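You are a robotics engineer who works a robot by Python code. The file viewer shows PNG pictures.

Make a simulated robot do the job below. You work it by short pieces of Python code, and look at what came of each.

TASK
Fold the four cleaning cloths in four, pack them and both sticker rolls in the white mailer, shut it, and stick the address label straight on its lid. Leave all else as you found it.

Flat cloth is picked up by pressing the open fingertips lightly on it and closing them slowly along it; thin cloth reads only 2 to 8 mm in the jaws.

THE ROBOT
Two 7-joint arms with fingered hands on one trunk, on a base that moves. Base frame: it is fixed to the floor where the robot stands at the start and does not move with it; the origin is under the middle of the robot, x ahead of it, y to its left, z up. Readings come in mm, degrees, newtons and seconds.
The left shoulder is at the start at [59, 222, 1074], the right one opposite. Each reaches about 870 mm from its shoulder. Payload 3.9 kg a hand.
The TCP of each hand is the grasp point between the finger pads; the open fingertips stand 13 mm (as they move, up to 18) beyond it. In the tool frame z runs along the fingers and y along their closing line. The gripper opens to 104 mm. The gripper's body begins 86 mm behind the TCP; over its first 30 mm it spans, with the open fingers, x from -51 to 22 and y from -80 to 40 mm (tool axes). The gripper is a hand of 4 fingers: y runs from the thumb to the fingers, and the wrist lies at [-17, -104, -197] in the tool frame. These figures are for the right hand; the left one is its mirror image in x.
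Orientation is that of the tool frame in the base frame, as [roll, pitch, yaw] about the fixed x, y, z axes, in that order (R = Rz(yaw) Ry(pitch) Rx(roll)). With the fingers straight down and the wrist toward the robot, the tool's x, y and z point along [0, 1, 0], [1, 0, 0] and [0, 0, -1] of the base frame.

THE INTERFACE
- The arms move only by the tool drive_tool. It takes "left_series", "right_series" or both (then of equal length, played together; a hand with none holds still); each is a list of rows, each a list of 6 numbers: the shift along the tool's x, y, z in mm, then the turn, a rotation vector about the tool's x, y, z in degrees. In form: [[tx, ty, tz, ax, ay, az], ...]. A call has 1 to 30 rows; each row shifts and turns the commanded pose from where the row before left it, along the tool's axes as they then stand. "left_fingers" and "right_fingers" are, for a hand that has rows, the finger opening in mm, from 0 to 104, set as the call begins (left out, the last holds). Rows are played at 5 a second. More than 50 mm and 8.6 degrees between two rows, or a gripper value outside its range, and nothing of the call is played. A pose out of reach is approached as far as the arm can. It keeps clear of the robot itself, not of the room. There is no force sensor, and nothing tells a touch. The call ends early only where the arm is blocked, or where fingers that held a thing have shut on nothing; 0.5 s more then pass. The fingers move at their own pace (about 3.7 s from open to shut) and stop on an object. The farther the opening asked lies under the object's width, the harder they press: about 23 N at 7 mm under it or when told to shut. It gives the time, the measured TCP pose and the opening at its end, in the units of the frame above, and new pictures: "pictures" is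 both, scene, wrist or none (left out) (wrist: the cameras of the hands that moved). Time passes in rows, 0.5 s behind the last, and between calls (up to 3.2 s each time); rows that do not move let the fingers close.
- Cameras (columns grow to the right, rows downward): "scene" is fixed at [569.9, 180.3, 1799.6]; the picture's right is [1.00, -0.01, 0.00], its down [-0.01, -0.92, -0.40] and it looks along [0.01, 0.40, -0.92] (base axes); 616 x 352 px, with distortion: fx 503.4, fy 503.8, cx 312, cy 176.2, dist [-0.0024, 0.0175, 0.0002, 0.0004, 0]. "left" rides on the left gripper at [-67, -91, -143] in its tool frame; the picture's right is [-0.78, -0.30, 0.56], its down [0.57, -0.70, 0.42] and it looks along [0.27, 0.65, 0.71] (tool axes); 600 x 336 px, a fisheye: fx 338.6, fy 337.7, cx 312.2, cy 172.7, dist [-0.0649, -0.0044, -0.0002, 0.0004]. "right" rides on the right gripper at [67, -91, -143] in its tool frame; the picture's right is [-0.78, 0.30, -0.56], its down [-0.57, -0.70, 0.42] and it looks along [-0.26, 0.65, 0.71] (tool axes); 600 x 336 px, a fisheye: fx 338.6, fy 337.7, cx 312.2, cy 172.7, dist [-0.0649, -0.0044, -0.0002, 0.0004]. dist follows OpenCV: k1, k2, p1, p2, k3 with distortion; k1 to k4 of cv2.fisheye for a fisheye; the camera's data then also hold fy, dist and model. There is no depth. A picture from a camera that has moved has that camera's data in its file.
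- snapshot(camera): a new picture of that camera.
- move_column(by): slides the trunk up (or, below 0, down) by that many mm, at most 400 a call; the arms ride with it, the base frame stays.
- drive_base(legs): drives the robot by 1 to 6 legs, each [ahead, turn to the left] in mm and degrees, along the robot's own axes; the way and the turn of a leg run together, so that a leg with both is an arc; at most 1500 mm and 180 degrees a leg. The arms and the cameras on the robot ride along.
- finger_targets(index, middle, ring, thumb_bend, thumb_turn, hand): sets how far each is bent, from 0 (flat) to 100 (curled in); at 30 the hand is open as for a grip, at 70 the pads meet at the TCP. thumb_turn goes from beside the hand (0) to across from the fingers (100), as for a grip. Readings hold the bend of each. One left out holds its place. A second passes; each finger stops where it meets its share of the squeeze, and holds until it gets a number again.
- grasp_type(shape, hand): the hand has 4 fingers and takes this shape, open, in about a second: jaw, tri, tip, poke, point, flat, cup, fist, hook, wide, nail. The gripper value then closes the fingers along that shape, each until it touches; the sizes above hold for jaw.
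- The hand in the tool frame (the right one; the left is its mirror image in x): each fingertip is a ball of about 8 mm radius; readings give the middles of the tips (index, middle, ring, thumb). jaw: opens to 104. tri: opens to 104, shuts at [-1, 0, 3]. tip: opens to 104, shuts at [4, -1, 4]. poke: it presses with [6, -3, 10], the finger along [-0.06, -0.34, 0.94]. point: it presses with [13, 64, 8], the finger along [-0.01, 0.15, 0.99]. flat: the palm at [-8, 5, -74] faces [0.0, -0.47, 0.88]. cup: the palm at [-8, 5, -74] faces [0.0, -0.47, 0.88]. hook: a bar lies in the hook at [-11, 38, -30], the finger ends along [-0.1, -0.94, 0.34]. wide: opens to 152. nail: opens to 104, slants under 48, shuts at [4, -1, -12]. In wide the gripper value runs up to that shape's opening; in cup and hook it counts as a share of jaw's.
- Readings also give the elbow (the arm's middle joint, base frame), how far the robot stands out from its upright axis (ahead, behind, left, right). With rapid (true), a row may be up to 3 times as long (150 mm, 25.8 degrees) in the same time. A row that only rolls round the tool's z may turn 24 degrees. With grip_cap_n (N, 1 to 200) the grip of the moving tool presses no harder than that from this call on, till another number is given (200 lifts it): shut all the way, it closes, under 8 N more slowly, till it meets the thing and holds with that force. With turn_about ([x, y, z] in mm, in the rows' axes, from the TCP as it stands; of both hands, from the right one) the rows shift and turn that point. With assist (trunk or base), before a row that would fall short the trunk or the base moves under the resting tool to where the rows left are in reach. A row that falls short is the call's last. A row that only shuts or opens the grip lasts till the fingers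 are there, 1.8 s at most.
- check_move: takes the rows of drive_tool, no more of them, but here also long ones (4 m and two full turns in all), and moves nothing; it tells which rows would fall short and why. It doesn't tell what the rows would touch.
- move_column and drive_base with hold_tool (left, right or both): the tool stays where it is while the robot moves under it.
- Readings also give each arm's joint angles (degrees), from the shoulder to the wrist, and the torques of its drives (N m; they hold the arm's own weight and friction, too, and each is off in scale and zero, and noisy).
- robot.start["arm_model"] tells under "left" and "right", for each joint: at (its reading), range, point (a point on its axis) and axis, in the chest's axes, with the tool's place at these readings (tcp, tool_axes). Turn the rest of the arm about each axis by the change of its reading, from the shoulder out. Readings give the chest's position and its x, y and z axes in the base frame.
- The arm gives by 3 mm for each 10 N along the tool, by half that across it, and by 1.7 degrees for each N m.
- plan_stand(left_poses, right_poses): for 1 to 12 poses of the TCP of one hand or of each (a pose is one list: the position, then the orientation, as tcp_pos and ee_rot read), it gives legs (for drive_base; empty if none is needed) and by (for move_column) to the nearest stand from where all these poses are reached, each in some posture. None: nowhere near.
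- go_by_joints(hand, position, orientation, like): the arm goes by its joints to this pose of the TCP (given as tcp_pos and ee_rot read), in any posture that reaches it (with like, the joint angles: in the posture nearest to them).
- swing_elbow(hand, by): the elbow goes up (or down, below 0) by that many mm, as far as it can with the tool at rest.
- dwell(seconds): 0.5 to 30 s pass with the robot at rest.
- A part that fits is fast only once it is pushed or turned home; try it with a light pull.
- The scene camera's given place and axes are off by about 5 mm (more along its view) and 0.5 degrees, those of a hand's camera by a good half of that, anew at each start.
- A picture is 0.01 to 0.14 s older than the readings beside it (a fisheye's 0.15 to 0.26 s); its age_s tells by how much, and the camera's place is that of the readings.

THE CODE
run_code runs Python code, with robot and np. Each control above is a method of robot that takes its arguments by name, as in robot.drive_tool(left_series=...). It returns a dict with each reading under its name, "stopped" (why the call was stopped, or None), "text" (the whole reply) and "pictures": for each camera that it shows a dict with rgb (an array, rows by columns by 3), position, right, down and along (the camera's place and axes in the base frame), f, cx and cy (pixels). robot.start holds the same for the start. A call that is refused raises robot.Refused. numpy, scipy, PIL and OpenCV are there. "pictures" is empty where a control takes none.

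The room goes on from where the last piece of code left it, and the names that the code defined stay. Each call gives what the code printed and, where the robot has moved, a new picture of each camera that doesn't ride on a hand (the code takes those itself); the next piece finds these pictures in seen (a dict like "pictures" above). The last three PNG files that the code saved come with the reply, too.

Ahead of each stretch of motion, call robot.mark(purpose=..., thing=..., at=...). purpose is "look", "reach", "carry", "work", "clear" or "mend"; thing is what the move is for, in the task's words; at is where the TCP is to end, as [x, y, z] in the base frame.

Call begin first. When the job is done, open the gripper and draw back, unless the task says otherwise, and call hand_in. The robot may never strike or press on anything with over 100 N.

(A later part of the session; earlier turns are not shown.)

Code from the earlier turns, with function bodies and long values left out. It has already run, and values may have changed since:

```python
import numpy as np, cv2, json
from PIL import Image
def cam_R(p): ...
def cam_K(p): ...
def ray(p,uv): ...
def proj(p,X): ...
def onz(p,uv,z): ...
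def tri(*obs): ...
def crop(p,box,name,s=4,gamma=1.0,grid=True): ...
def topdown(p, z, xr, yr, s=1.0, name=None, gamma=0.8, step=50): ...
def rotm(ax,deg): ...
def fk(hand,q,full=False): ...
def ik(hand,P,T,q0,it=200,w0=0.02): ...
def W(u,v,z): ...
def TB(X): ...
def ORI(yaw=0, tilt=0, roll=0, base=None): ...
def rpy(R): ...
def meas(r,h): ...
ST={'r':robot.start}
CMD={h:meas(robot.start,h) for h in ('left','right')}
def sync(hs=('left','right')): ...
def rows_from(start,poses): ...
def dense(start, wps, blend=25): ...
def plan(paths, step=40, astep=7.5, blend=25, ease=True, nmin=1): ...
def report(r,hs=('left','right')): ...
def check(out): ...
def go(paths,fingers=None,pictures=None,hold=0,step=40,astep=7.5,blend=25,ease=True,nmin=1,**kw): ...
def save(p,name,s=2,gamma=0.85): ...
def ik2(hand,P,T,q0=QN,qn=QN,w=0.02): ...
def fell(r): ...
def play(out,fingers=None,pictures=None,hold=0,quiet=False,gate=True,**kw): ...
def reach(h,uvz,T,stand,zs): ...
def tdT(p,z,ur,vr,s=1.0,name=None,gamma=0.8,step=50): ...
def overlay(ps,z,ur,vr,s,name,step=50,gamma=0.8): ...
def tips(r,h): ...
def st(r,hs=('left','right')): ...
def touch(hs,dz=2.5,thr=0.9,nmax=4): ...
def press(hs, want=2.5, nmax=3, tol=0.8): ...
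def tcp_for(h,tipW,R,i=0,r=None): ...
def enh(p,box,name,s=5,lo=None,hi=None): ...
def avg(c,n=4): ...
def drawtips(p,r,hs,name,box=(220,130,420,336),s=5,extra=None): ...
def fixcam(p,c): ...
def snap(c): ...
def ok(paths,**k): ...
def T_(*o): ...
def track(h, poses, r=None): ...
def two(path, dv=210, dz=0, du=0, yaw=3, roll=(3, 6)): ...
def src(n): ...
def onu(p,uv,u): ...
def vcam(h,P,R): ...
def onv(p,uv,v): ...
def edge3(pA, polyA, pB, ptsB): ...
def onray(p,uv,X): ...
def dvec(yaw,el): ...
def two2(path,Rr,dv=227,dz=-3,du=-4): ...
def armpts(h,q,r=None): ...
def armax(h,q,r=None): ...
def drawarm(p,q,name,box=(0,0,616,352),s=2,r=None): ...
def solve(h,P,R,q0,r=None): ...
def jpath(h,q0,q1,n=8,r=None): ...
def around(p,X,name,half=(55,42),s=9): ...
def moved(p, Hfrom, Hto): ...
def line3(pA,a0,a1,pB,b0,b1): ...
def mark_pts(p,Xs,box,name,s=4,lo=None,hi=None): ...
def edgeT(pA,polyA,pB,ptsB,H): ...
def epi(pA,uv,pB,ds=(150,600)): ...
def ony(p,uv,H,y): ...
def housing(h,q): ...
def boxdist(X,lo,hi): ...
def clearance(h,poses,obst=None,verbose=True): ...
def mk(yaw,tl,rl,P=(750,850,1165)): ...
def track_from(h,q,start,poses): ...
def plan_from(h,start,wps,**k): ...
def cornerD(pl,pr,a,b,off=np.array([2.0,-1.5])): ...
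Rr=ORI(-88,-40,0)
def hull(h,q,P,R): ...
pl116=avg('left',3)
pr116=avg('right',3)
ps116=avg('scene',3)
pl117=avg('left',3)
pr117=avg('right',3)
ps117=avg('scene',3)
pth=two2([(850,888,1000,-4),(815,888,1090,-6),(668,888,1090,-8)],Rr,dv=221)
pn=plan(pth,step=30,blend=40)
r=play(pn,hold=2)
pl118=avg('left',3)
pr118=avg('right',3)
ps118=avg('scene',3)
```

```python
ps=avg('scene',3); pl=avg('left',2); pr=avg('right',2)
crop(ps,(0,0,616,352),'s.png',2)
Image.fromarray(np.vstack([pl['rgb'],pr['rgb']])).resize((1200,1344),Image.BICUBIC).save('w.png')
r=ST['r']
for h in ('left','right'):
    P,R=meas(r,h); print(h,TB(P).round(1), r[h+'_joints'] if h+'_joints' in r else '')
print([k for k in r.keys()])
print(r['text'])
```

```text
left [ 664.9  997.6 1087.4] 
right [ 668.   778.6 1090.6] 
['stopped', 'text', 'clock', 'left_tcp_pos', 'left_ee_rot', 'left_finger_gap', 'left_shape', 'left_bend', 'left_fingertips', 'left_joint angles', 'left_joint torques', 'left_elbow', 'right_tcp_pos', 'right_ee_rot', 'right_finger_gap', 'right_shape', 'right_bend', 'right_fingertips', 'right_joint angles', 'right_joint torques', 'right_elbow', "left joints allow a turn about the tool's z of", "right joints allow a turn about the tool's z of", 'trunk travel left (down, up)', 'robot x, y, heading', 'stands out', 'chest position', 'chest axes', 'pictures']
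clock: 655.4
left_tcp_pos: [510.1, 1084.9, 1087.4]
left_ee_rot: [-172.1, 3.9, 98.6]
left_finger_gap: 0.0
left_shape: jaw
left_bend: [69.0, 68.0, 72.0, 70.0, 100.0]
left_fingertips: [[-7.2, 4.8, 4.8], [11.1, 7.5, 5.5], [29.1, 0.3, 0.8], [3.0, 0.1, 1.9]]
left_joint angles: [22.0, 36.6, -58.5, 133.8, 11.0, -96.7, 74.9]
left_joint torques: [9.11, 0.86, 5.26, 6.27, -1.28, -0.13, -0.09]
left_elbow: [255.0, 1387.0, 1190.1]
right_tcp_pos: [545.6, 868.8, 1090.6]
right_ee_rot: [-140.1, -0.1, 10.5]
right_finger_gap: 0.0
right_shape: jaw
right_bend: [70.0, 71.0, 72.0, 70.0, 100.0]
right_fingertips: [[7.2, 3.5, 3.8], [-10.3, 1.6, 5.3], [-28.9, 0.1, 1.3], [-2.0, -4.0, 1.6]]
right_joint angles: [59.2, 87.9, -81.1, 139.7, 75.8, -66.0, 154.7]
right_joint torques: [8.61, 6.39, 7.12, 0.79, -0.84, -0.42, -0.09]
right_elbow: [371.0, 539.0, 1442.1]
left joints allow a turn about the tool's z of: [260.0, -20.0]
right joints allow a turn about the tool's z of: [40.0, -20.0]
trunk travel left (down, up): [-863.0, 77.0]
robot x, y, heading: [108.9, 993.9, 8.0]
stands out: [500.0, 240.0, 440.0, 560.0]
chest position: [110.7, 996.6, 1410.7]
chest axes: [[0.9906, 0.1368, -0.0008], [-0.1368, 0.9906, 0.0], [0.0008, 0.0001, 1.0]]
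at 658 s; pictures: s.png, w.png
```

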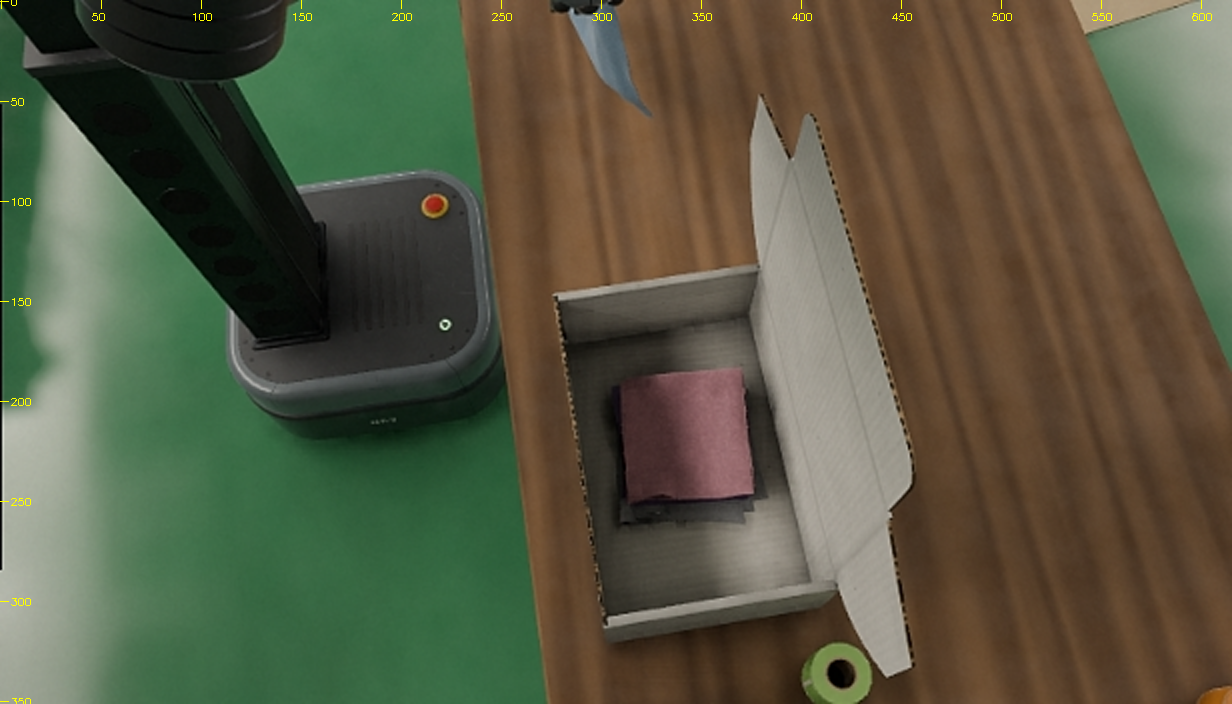

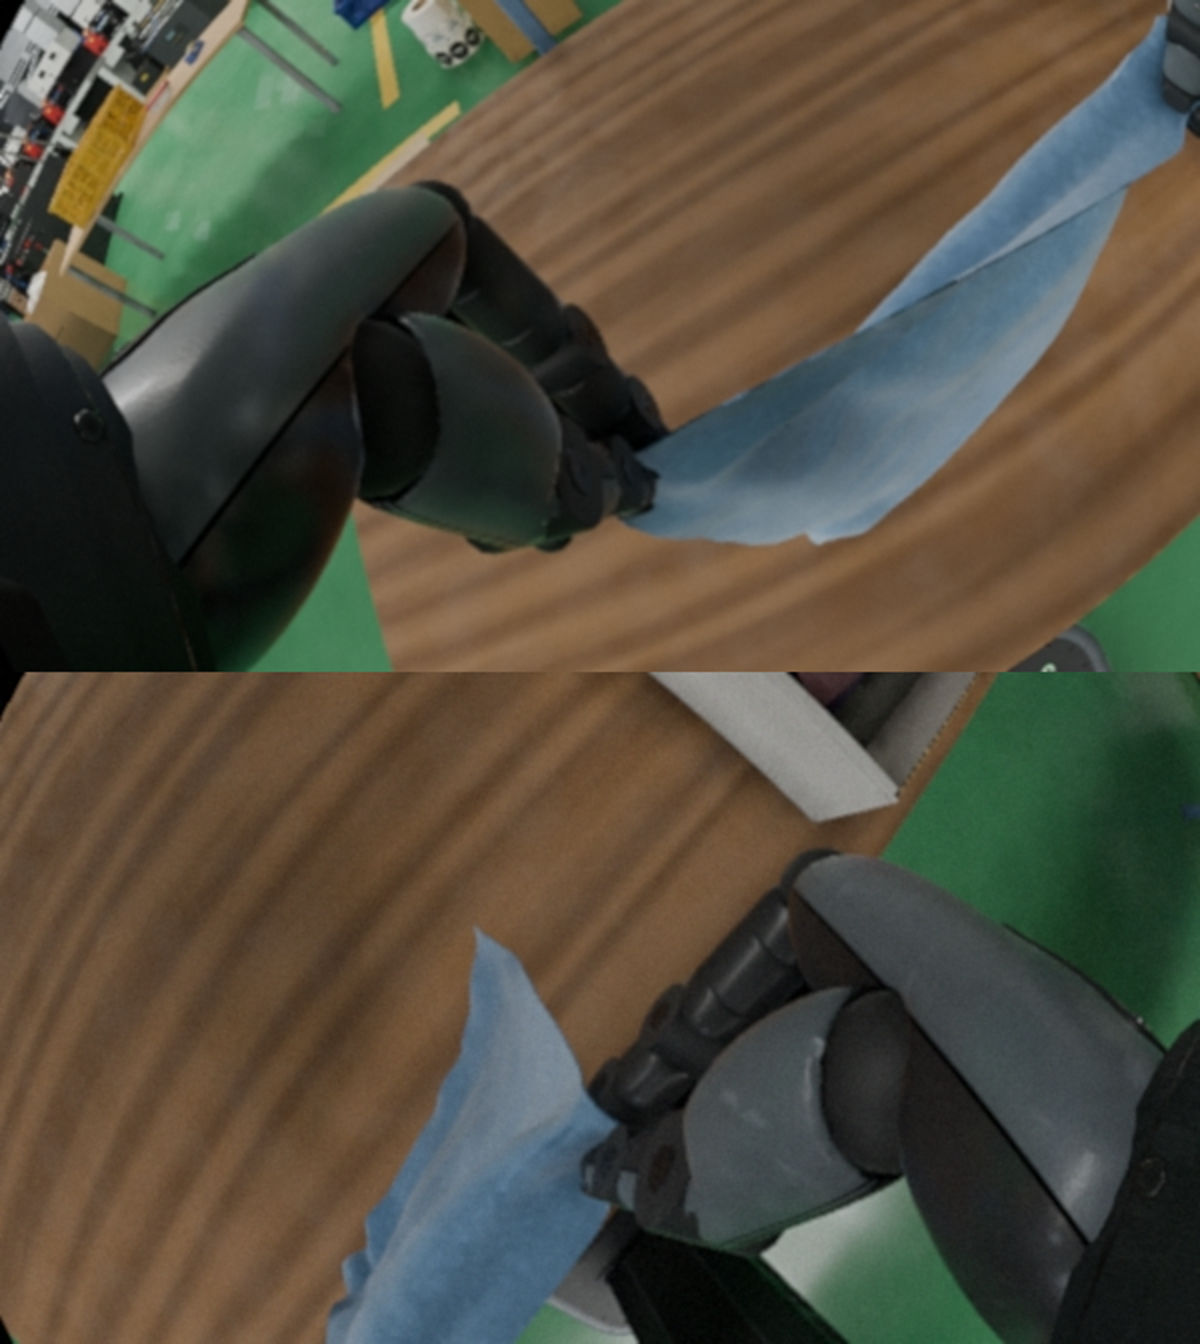

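```python
robot.mark(purpose='mend',thing='blue cleaning cloth',at=list(W(445,888,990).round()))
r=robot.drive_base(legs=[[-215,0]]); ST['r']=r; sync()
print(r['stopped'], r['robot x, y, heading'], r['chest position'])
for h in ('left','right'):
    P,R=meas(r,h); print(h,TB(P).round(1), r[h+'_joint angles'])
ps=avg('scene',3); pl=avg('left',2); pr=avg('right',2)
crop(ps,(0,0,616,352),'s.png',2)
Image.fromarray(np.vstack([pl['rgb'],pr['rgb']])).resize((1200,1344),Image.BICUBIC).save('w.png')
paths={h:[(CMD[h][0]-[0,0,100],CMD[h][1])] for h in ('left','right')}
print(ok(paths))
```

```text
None [-106.6, 968.2, 7.5] [-108.1, 966.5, 1410.5]
left [ 444.9  998.5 1088.1] [22.0, 36.6, -58.4, 133.8, 11.1, -96.7, 74.8]
right [ 446.9  779.9 1090.9] [59.2, 87.8, -81.1, 139.7, 75.7, -66.0, 154.7]
ok
at 662 s; pictures: scene, s.png, w.png
```

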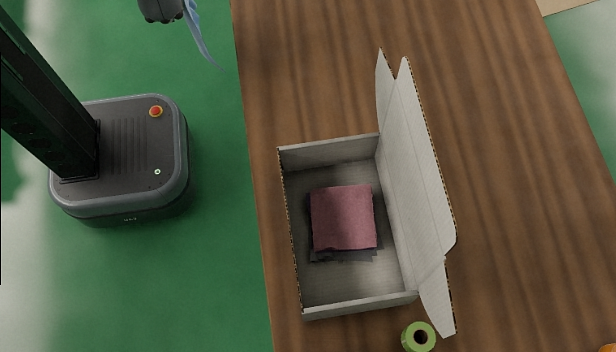

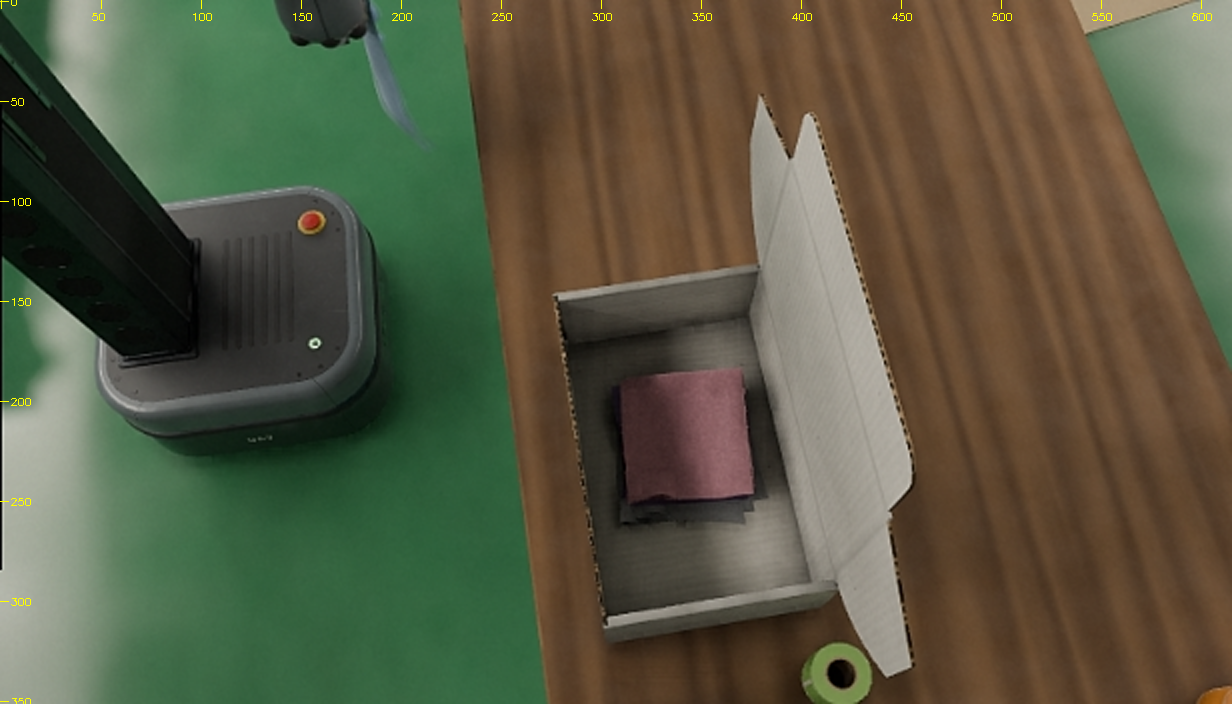

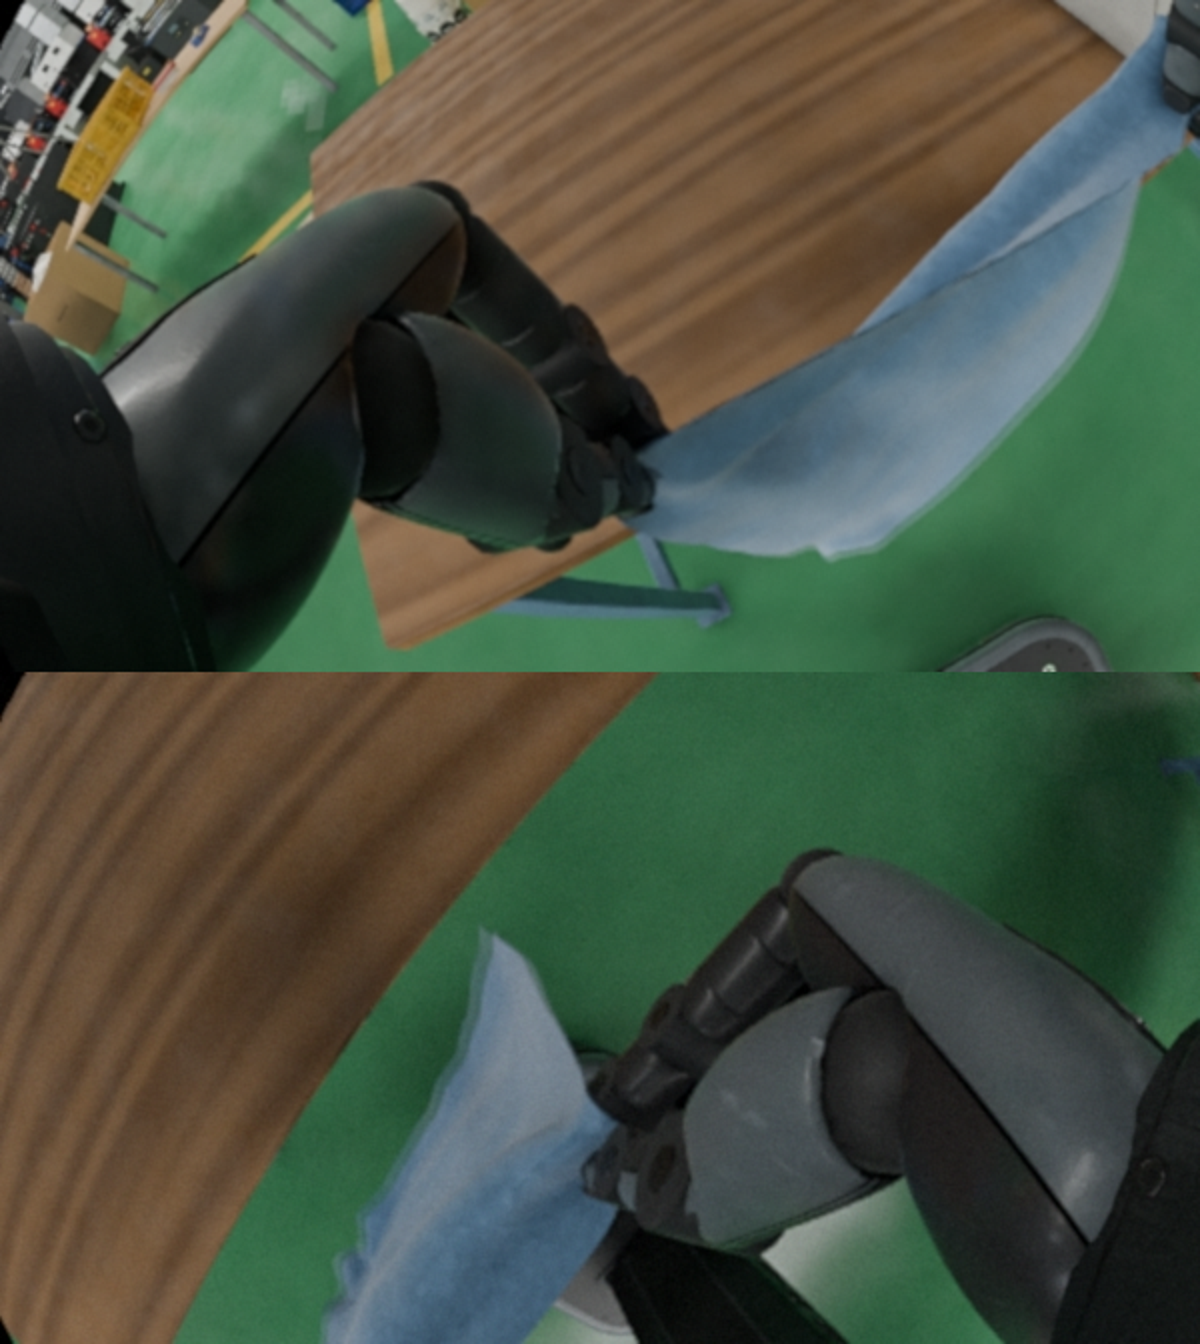

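```python
paths={'left':[(W(444.5,999.3,985),CMD['left'][1])],'right':[(W(447,779,988),CMD['right'][1])]}
r=go(paths,step=30)
robot.mark(purpose='mend',thing='blue cleaning cloth',at=list(W(665,888,988).round()))
r=robot.drive_base(legs=[[217,0]]); ST['r']=r; sync()
print(r['stopped'], r['robot x, y, heading'], r['chest position'])
for h in ('left','right'):
    P,R=meas(r,h); print(h,TB(P).round(1), r[h+'_joint angles'])
ps=avg('scene',3); pl=avg('left',2); pr=avg('right',2)
crop(ps,(150,0,450,170),'s.png',4)
Image.fromarray(np.vstack([pl['rgb'],pr['rgb']])).resize((1200,1344),Image.BICUBIC).save('w.png')
```

```text
left uvz [445.1 999.2 984.2] err [ 0.6 -0.1 -0.8] aerr [ 0.1  0.1 -0.1] gap 0.0 q [ 17.  37. -65. 121.   2. -81.  77.]
right uvz [447.5 779.8 987.4] err [ 0.5  0.8 -0.6] aerr [0.1 0.1 0. ] gap 0.0 q [ 49.  77. -87. 128.  60. -59. 157.]
t 664.6
None [112.9, 994.9, 7.9] [108.1, 995.5, 1411.2]
left [662.4 995.6 984.5] [16.8, 37.0, -65.4, 120.8, 2.4, -80.7, 77.3]
right [664.7 776.2 987.6] [49.2, 76.9, -87.1, 128.3, 60.5, -59.0, 156.9]
at 667 s; pictures: scene, s.png, w.png
```

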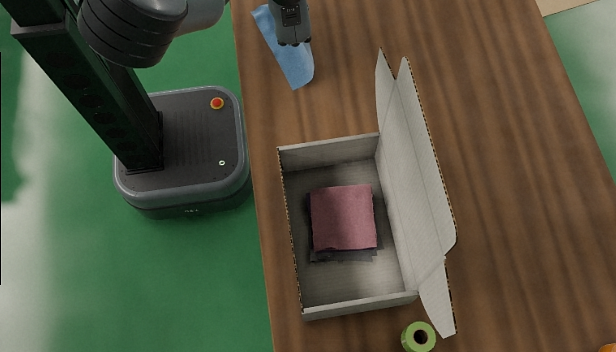

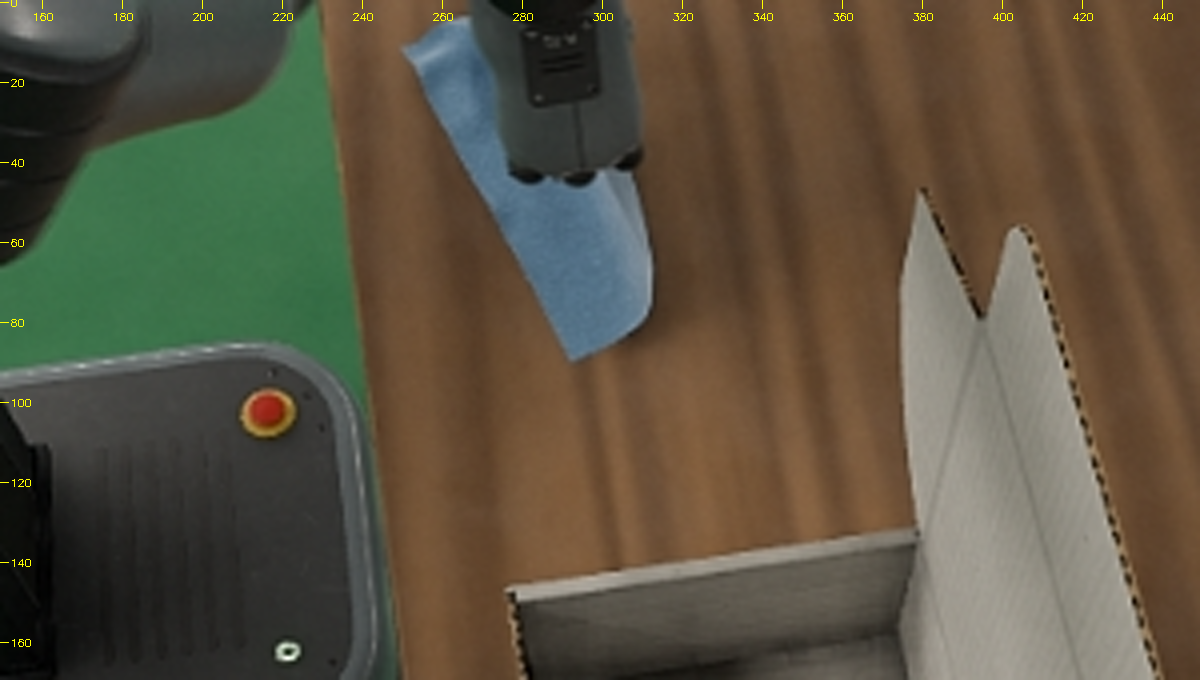

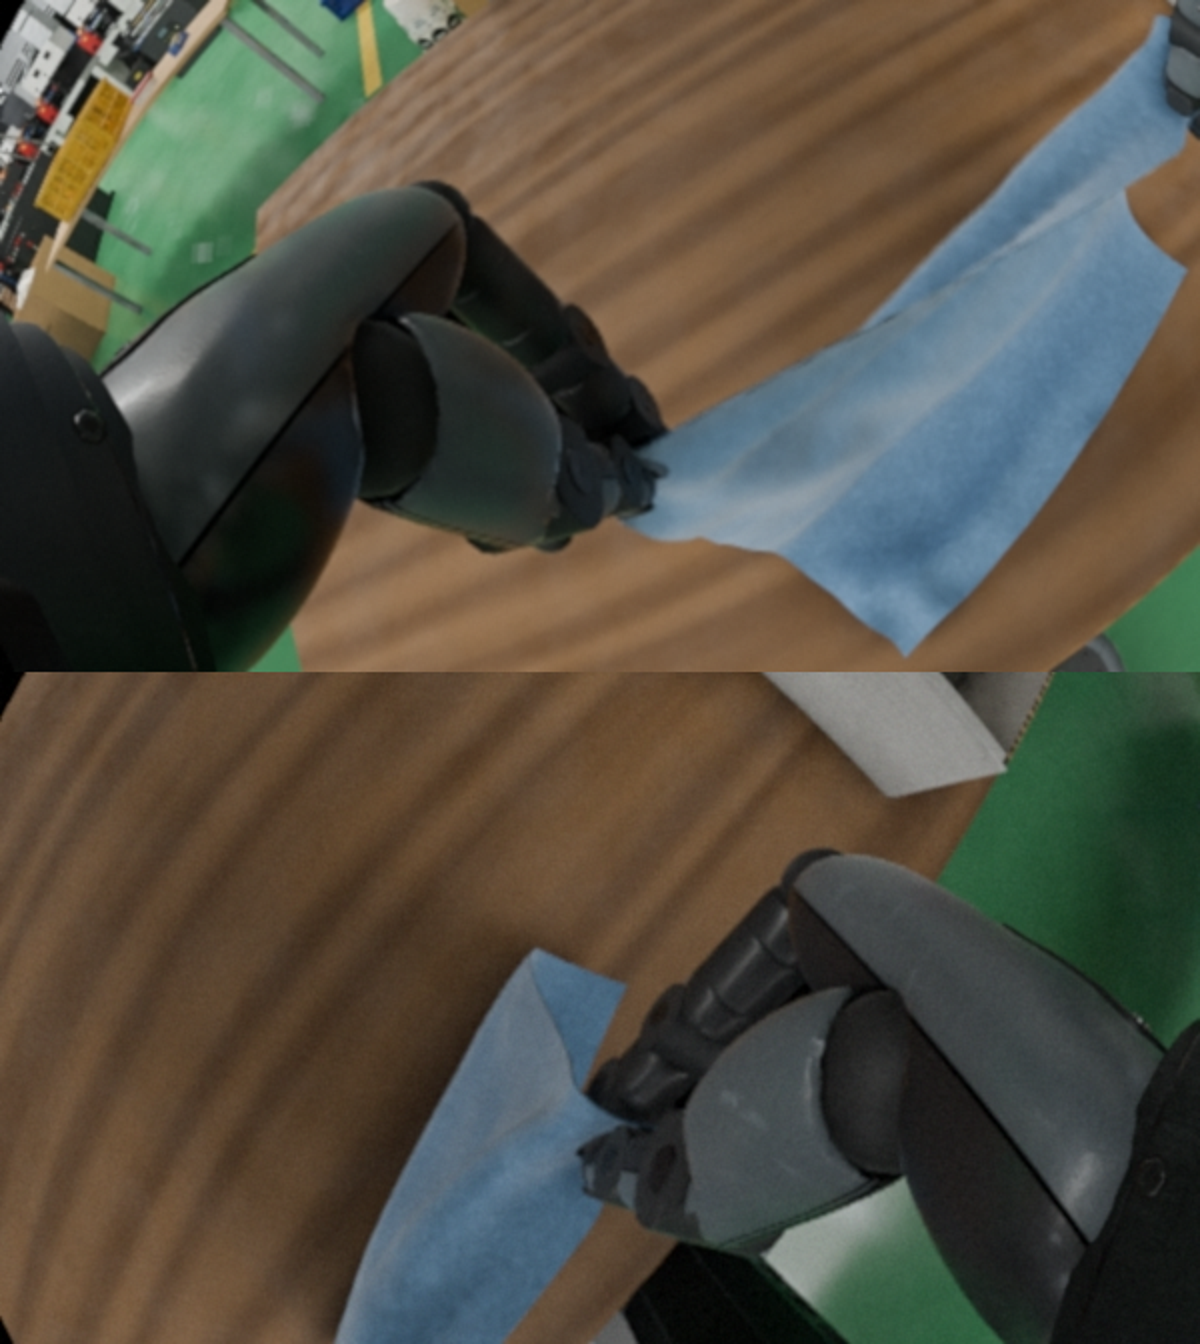

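```python
print('corners scene',TB(onz(ps,(250.5,12),823)),TB(onz(ps,(292.5,89.5),823)))
print('corners left',TB(onz(pl,(453,328),821)),TB(onz(pl,(593,134),821)))
print('corner right',TB(onz(pr,(313,157),824)))
pp=two2([(730,886,975,-6),(800,886,935,-4),(836,886,912,0)],Rr,221.5)
print(ok(pp,step=22))
o=plan(pp,step=22)
for h in o: clearance(h,o[h])
```

```text
corners scene [[580.5 975.8 823. ]] [[650.  735.8 823. ]]
corners left [[576.7 969.5 821. ]] [[644.4 729.1 821. ]]
corner right [[650.3 729.6 824. ]]
ok
left {'lid': (378, 9, 11), 'dustL': (289, 9, 11), 'dustR': (697, 9, 11), 'front': (420, 9, 11), 'wallL': (395, 9, 11), 'wallR': (698, 9, 11), 'table': (75, 9, 19)} end q [ 30.  25. -64.  81.   3. -55.  76.   0.   0.]
right {'lid': (136, 7, 4), 'dustL': (51, 9, 14), 'dustR': (434, 6, 6), 'front': (185, 0, 14), 'wallL': (147, 9, 14), 'wallR': (455, 9, 14), 'table': (68, 9, 19)} end q [ 55.  47. -85.  78.  77. -57. 132.   0.   0.]
at 668 s; pictures: scene
```

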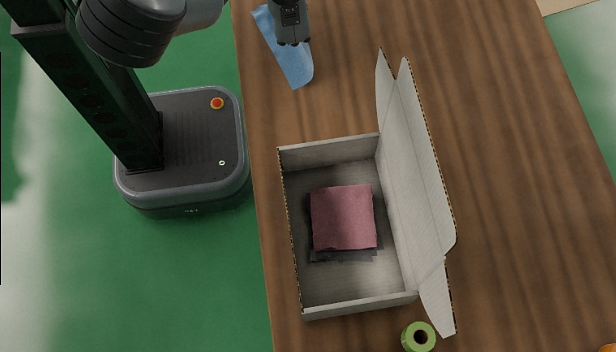

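```python
robot.mark(purpose='work',thing='blue cleaning cloth',at=list(W(836,880,912).round()))
pp=two2([(730,882,975,-6),(800,880,935,-4),(836,880,912,0)],Rr,221.5)
r=go(pp,step=20)
ps=avg('scene',3); pl=avg('left',2); pr=avg('right',2)
crop(ps,(200,0,420,130),'s.png',5)
Image.fromarray(np.vstack([pl['rgb'],pr['rgb']])).resize((1200,1344),Image.BICUBIC).save('w.png')
```

```text
left uvz [831.9 990.4 909.4] err [-0.1 -0.3  0.4] aerr [-0.   0.2 -0. ] gap 0.0 q [ 30.  24. -63.  80.   3. -56.  75.]
right uvz [835.8 770.1 912.2] err [-0.2  0.9  0.2] aerr [0.2 0.1 0.2] gap 0.0 q [ 54.  47. -84.  78.  77. -58. 131.]
t 670.5
at 671 s; pictures: scene, s.png, w.png
```

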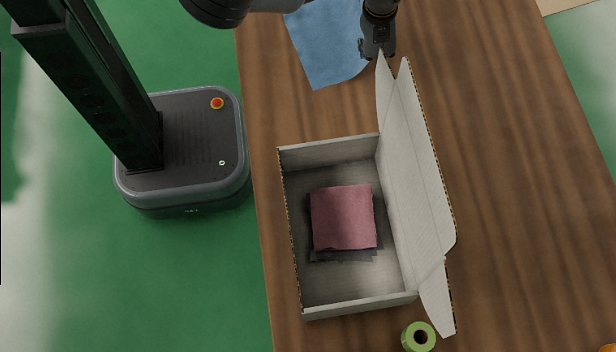

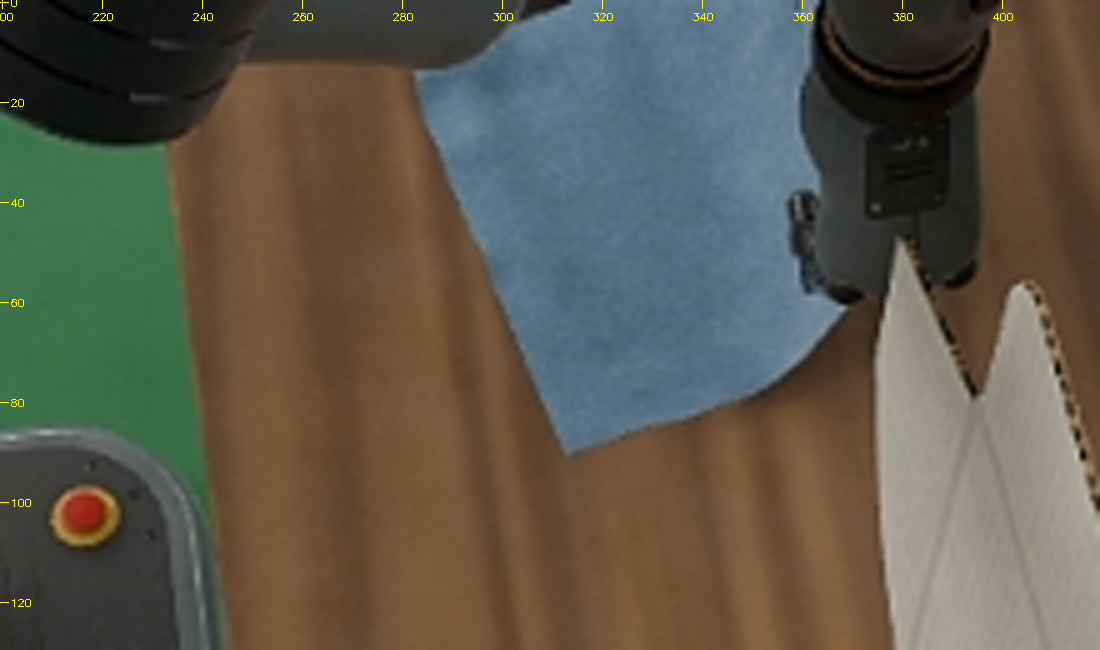

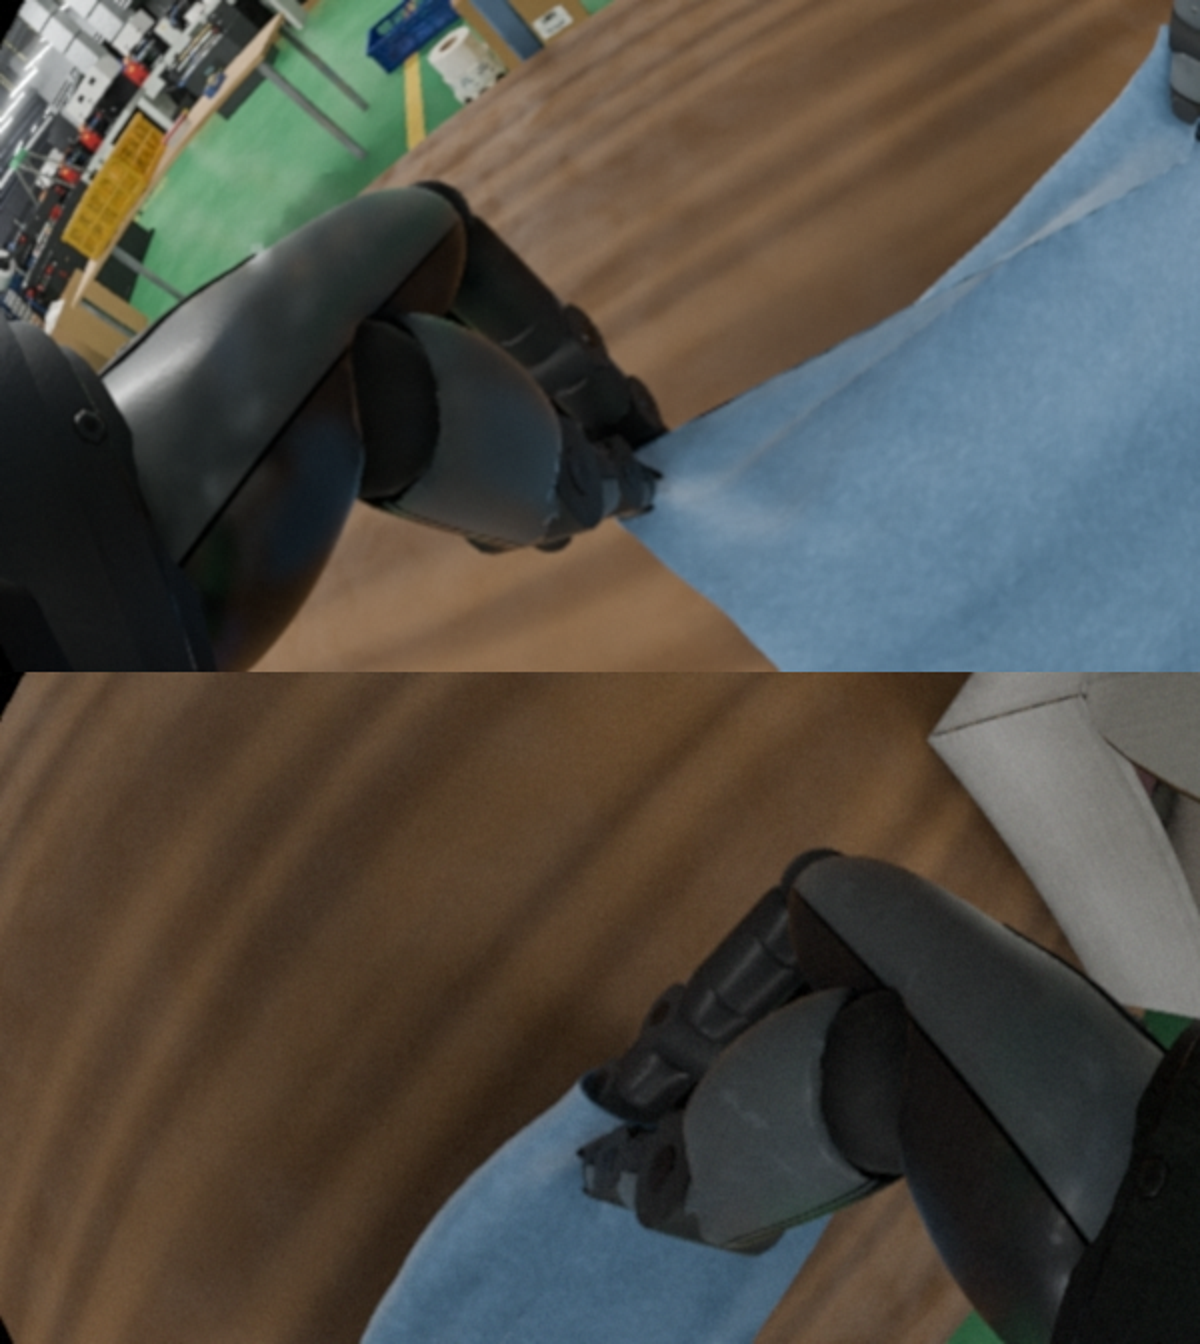

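```python
for q in [(313,90.5),(305,73),(296.5,52),(288,32),(283,19),(330,85),(346,79.5)]:
    print(q,TB(onz(ps,q,823)).round(1))
for q in [(378,334),(395,302),(414,273)]:
    print('R',q,TB(onz(pr,q,824)).round(1))
for q in [(388,334),(362,306),(335,283)]:
    print('L',q,TB(onz(pl,q,821)).round(1))
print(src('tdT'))
crop(pr,(160,170,460,336),'a.png',4,0.7)
crop(pl,(280,0,600,336),'b.png',3,0.8)
```

```text
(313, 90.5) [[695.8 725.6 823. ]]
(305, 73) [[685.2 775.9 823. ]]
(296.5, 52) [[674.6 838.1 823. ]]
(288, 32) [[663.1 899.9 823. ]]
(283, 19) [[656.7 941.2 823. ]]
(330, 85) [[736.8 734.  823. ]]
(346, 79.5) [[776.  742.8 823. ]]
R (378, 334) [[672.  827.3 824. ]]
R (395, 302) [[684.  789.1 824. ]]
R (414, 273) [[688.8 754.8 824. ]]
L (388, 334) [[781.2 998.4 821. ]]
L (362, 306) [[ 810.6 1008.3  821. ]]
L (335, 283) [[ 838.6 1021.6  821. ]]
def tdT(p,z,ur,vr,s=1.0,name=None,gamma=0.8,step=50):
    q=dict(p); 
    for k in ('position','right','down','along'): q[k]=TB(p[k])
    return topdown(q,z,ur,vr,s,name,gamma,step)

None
at 671 s; pictures: a.png, b.png
```

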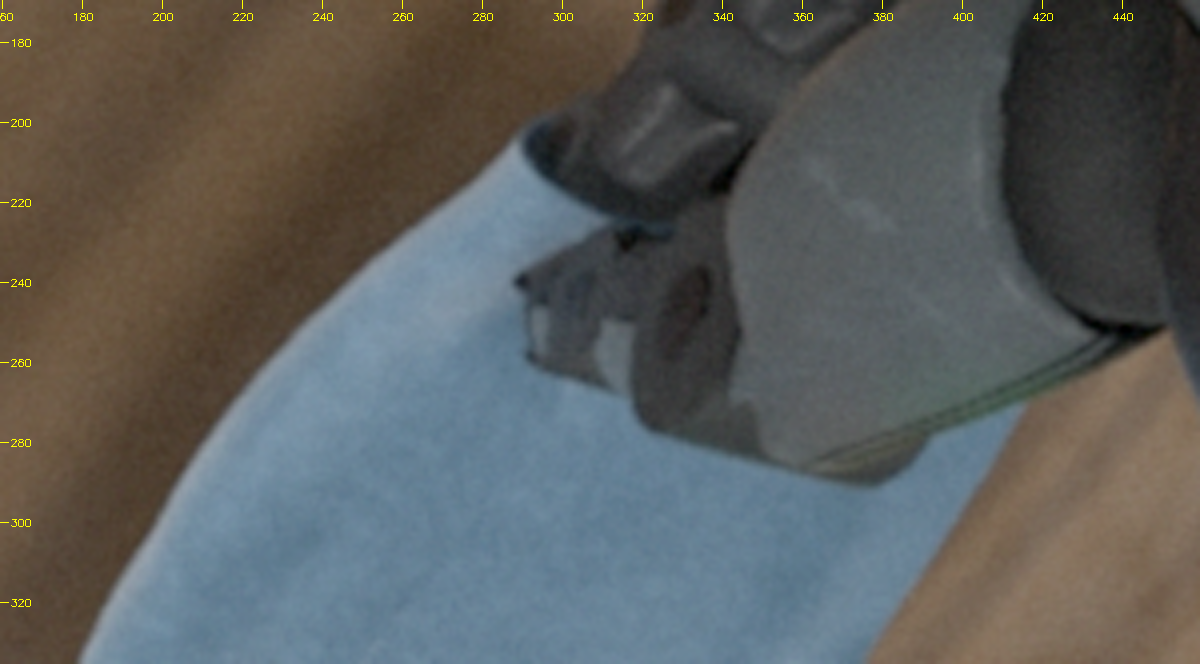

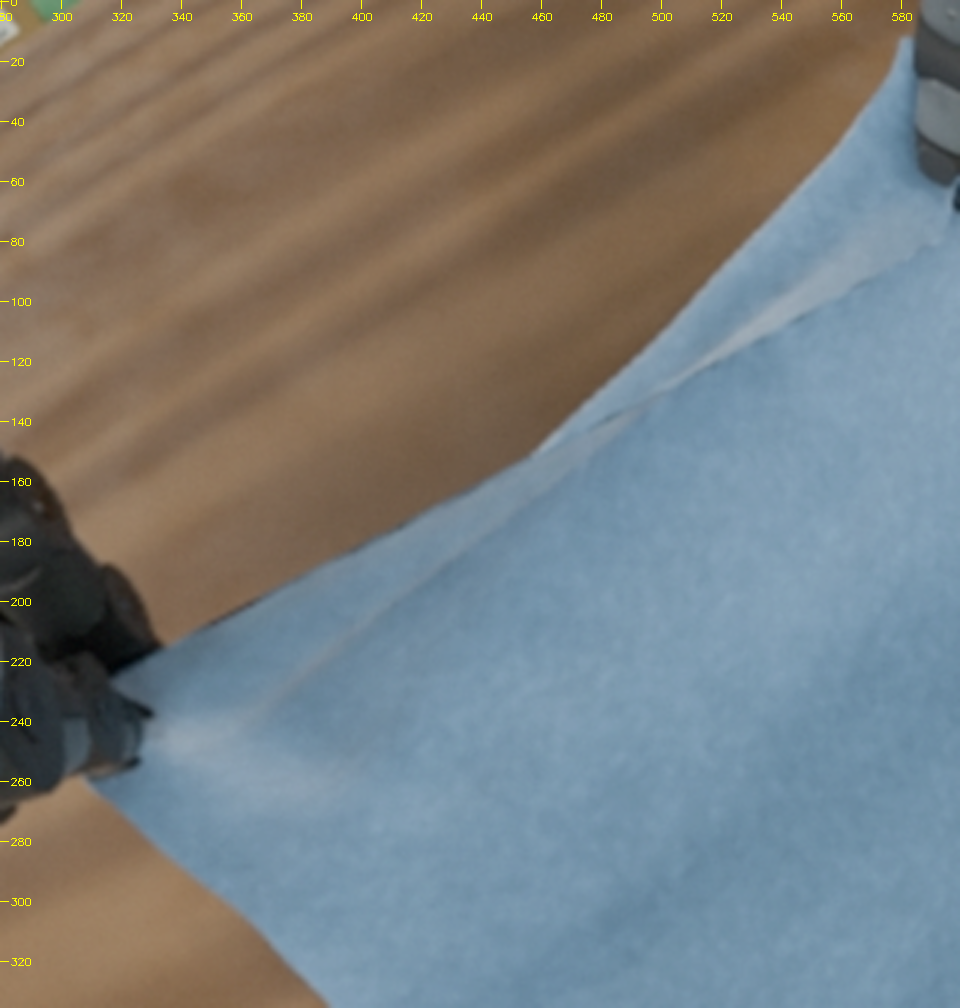

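```python
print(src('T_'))
print(T_((pl,(581.5,12)),(pr,(292,201))))
print('tipsR',tips(r,'right').round(1)); print('tipsL',tips(r,'left').round(1))
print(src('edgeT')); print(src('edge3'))
crop(ps,(340,20,400,90),'a.png',12,0.8)
crop(pl,(500,0,600,110),'b.png',8,0.8)
crop(pl,(270,180,400,300),'c.png',7,0.7)
```

```text
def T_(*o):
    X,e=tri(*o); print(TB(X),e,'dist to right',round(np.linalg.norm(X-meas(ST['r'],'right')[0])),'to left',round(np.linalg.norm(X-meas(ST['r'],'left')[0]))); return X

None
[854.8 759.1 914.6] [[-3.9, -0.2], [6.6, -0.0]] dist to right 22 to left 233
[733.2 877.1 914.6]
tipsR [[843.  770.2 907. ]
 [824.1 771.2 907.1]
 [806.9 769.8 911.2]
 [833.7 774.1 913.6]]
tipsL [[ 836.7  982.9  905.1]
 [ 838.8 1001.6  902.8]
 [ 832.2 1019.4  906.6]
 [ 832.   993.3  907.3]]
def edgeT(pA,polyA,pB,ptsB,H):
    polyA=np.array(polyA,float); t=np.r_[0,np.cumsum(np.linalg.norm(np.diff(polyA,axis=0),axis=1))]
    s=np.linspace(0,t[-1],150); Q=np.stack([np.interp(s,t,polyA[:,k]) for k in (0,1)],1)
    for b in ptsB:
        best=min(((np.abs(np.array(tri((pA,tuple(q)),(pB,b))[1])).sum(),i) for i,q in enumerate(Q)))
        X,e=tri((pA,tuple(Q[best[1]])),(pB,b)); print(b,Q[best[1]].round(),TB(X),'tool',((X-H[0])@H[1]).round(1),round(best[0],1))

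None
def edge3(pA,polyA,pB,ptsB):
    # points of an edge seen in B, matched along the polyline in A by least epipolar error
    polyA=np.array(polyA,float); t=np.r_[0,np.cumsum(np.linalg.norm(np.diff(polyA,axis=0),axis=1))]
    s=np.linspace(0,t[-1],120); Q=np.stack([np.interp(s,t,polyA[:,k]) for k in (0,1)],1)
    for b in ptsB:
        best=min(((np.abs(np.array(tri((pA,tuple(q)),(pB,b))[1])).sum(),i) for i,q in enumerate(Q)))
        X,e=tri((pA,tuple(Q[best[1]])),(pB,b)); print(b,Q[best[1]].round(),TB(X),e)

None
at 671 s; pictures: a.png, b.png, c.png
```

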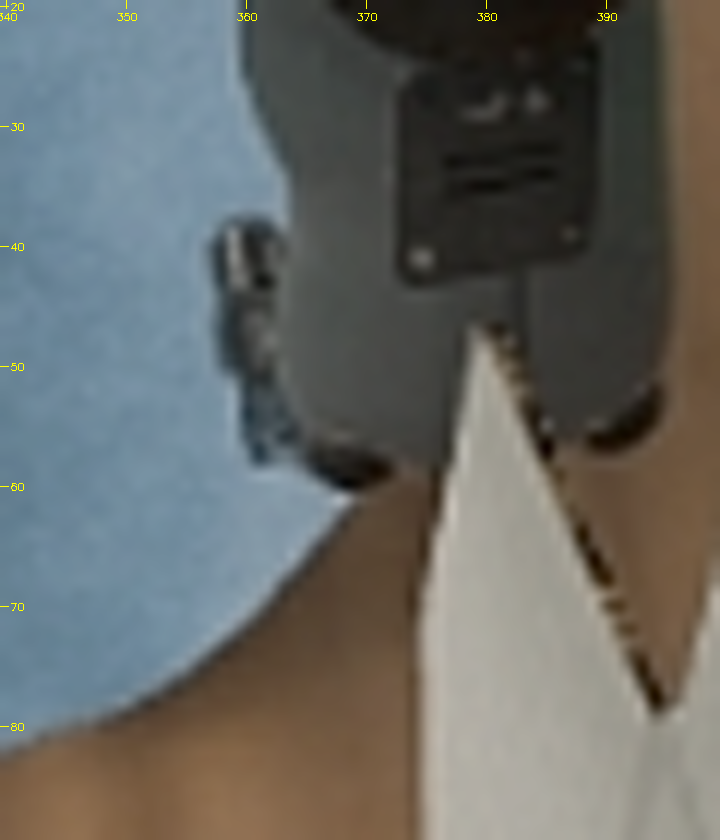

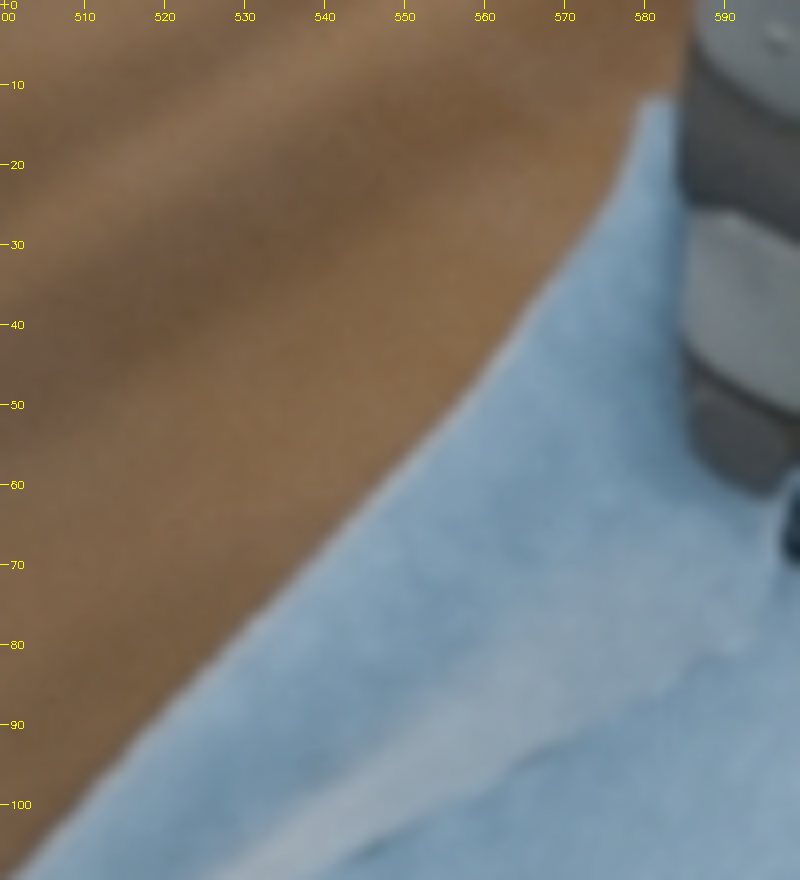

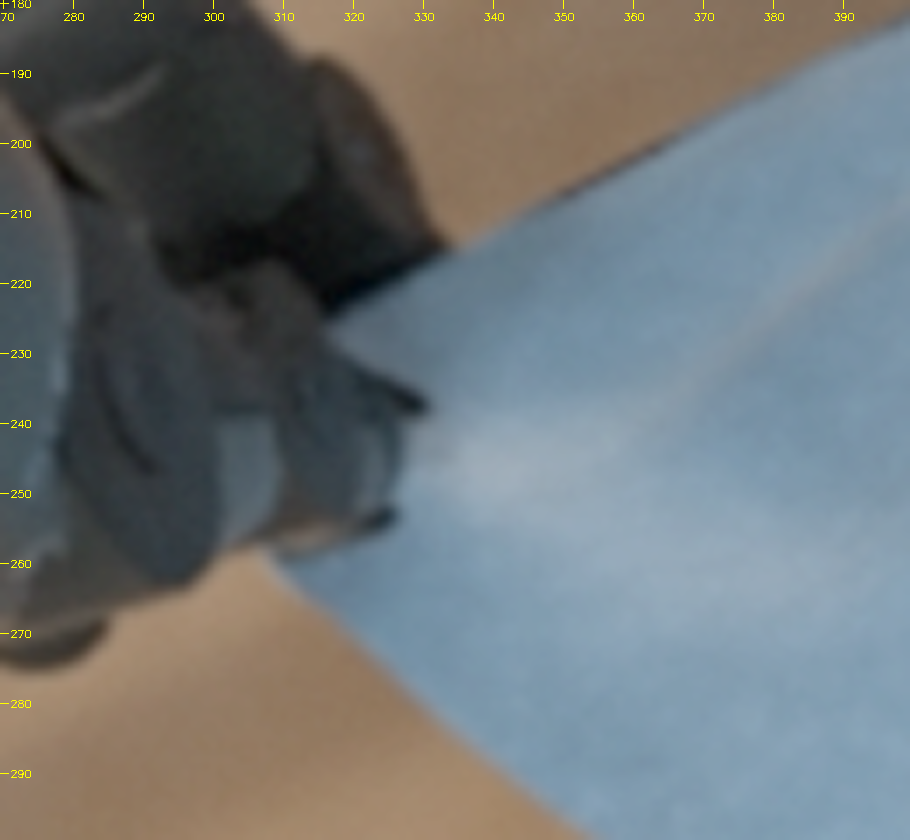

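```python
edgeT(pl,[(581,12),(575,28),(556,51),(530,79),(501,108),(480,129),(458,151),(410,176),(370,196),(335,214)],pr,[(291,203),(270,222),(240,248),(215,273),(195,305),(180,334)],meas(r,'right'))
print()
for z in (823,840,860,880,900):
    print(z,[tuple(TB(onz(ps,q,z)).round()[:2]) for q in [(346,79.5),(354,76.5),(360,71.5),(365,65.5),(369,61)]])
print(TB(pl['position']),TB(pr['position']))
for z in (823,840,860,880,900):
    print('R',z,[tuple(TB(onz(pr,q,z)).round()[:2]) for q in [(291,203),(270,222),(240,248),(215,273),(195,305),(180,334)]])
for z in (823,840,860,880,900):
    print('L',z,[tuple(TB(onz(pl,q,z)).round()[:2]) for q in [(581,12),(556,51),(530,79),(501,108),(458,151)]])
```

```text
(291, 203) [576.  26.] [854.2 763.3 903.4] tool [18.1 11.4  1.9] 0.7
(270, 222) [564.  42.] [855.  779.9 896.2] tool [19.5  3.4 18. ] 1.0
(240, 248) [543.  65.] [856.8 805.1 887.1] tool [22.4 -9.9 41.2] 0.9
(215, 273) [518.  91.] [857.8 832.7 877.7] tool [ 24.4 -24.8  66.1] 0.6
(195, 305) [490. 119.] [854.6 863.4 875.7] tool [ 22.4 -47.1  87.5] 0.7
(180, 334) [457. 151.] [849.9 895.  873.9] tool [ 19.  -70.2 109.4] 0.4

823 [(array([776., 743., 823.]),), (array([796., 748., 823.]),), (array([812., 759., 823.]),), (array([827., 774., 823.]),), (array([839., 785., 823.]),)]
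840 [(array([773., 732., 840.]),), (array([792., 737., 840.]),), (array([808., 748., 840.]),), (array([823., 762., 840.]),), (array([835., 773., 840.]),)]
860 [(array([769., 718., 860.]),), (array([788., 723., 860.]),), (array([804., 734., 860.]),), (array([818., 748., 860.]),), (array([830., 759., 860.]),)]
880 [(array([765., 705., 880.]),), (array([784., 710., 880.]),), (array([799., 721., 880.]),), (array([813., 734., 880.]),), (array([825., 745., 880.]),)]
900 [(array([761., 692., 900.]),), (array([780., 696., 900.]),), (array([795., 707., 900.]),), (array([809., 720., 900.]),), (array([819., 731., 900.]),)]
[ 741.2  934.  1057.5] [ 905.4  749.8 1080.2]
R 823 [(array([831., 769., 823.]),), (array([835., 792., 823.]),), (array([841., 824., 823.]),), (array([845., 855., 823.]),), (array([842., 893., 823.]),), (array([836., 931., 823.]),)]
R 840 [(array([836., 768., 840.]),), (array([839., 789., 840.]),), (array([845., 819., 840.]),), (array([849., 848., 840.]),), (array([846., 883., 840.]),), (array([841., 919., 840.]),)]
R 860 [(array([841., 766., 860.]),), (array([845., 786., 860.]),), (array([850., 813., 860.]),), (array([854., 840., 860.]),), (array([851., 872., 860.]),), (array([846., 905., 860.]),)]
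R 880 [(array([847., 765., 880.]),), (array([850., 782., 880.]),), (array([855., 807., 880.]),), (array([858., 832., 880.]),), (array([856., 861., 880.]),), (array([852., 891., 880.]),)]
R 900 [(array([853., 763., 900.]),), (array([856., 779., 900.]),), (array([860., 802., 900.]),), (array([863., 823., 900.]),), (array([861., 850., 900.]),), (array([857., 877., 900.]),)]
L 823 [(array([925., 643., 823.]),), (array([904., 729., 823.]),), (array([896., 782., 823.]),), (array([890., 827., 823.]),), (array([880., 883., 823.]),)]
L 840 [(array([911., 664., 840.]),), (array([892., 744., 840.]),), (array([885., 793., 840.]),), (array([879., 835., 840.]),), (array([870., 887., 840.]),)]
L 860 [(array([896., 689., 860.]),), (array([878., 762., 860.]),), (array([872., 806., 860.]),), (array([866., 844., 860.]),), (array([858., 891., 860.]),)]
L 880 [(array([880., 714., 880.]),), (array([864., 779., 880.]),), (array([858., 819., 880.]),), (array([854., 853., 880.]),), (array([846., 896., 880.]),)]
L 900 [(array([864., 738., 900.]),), (array([850., 797., 900.]),), (array([845., 832., 900.]),), (array([841., 862., 900.]),), (array([834., 900., 900.]),)]
at 671 s; pictures: none, as the robot has not moved
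```

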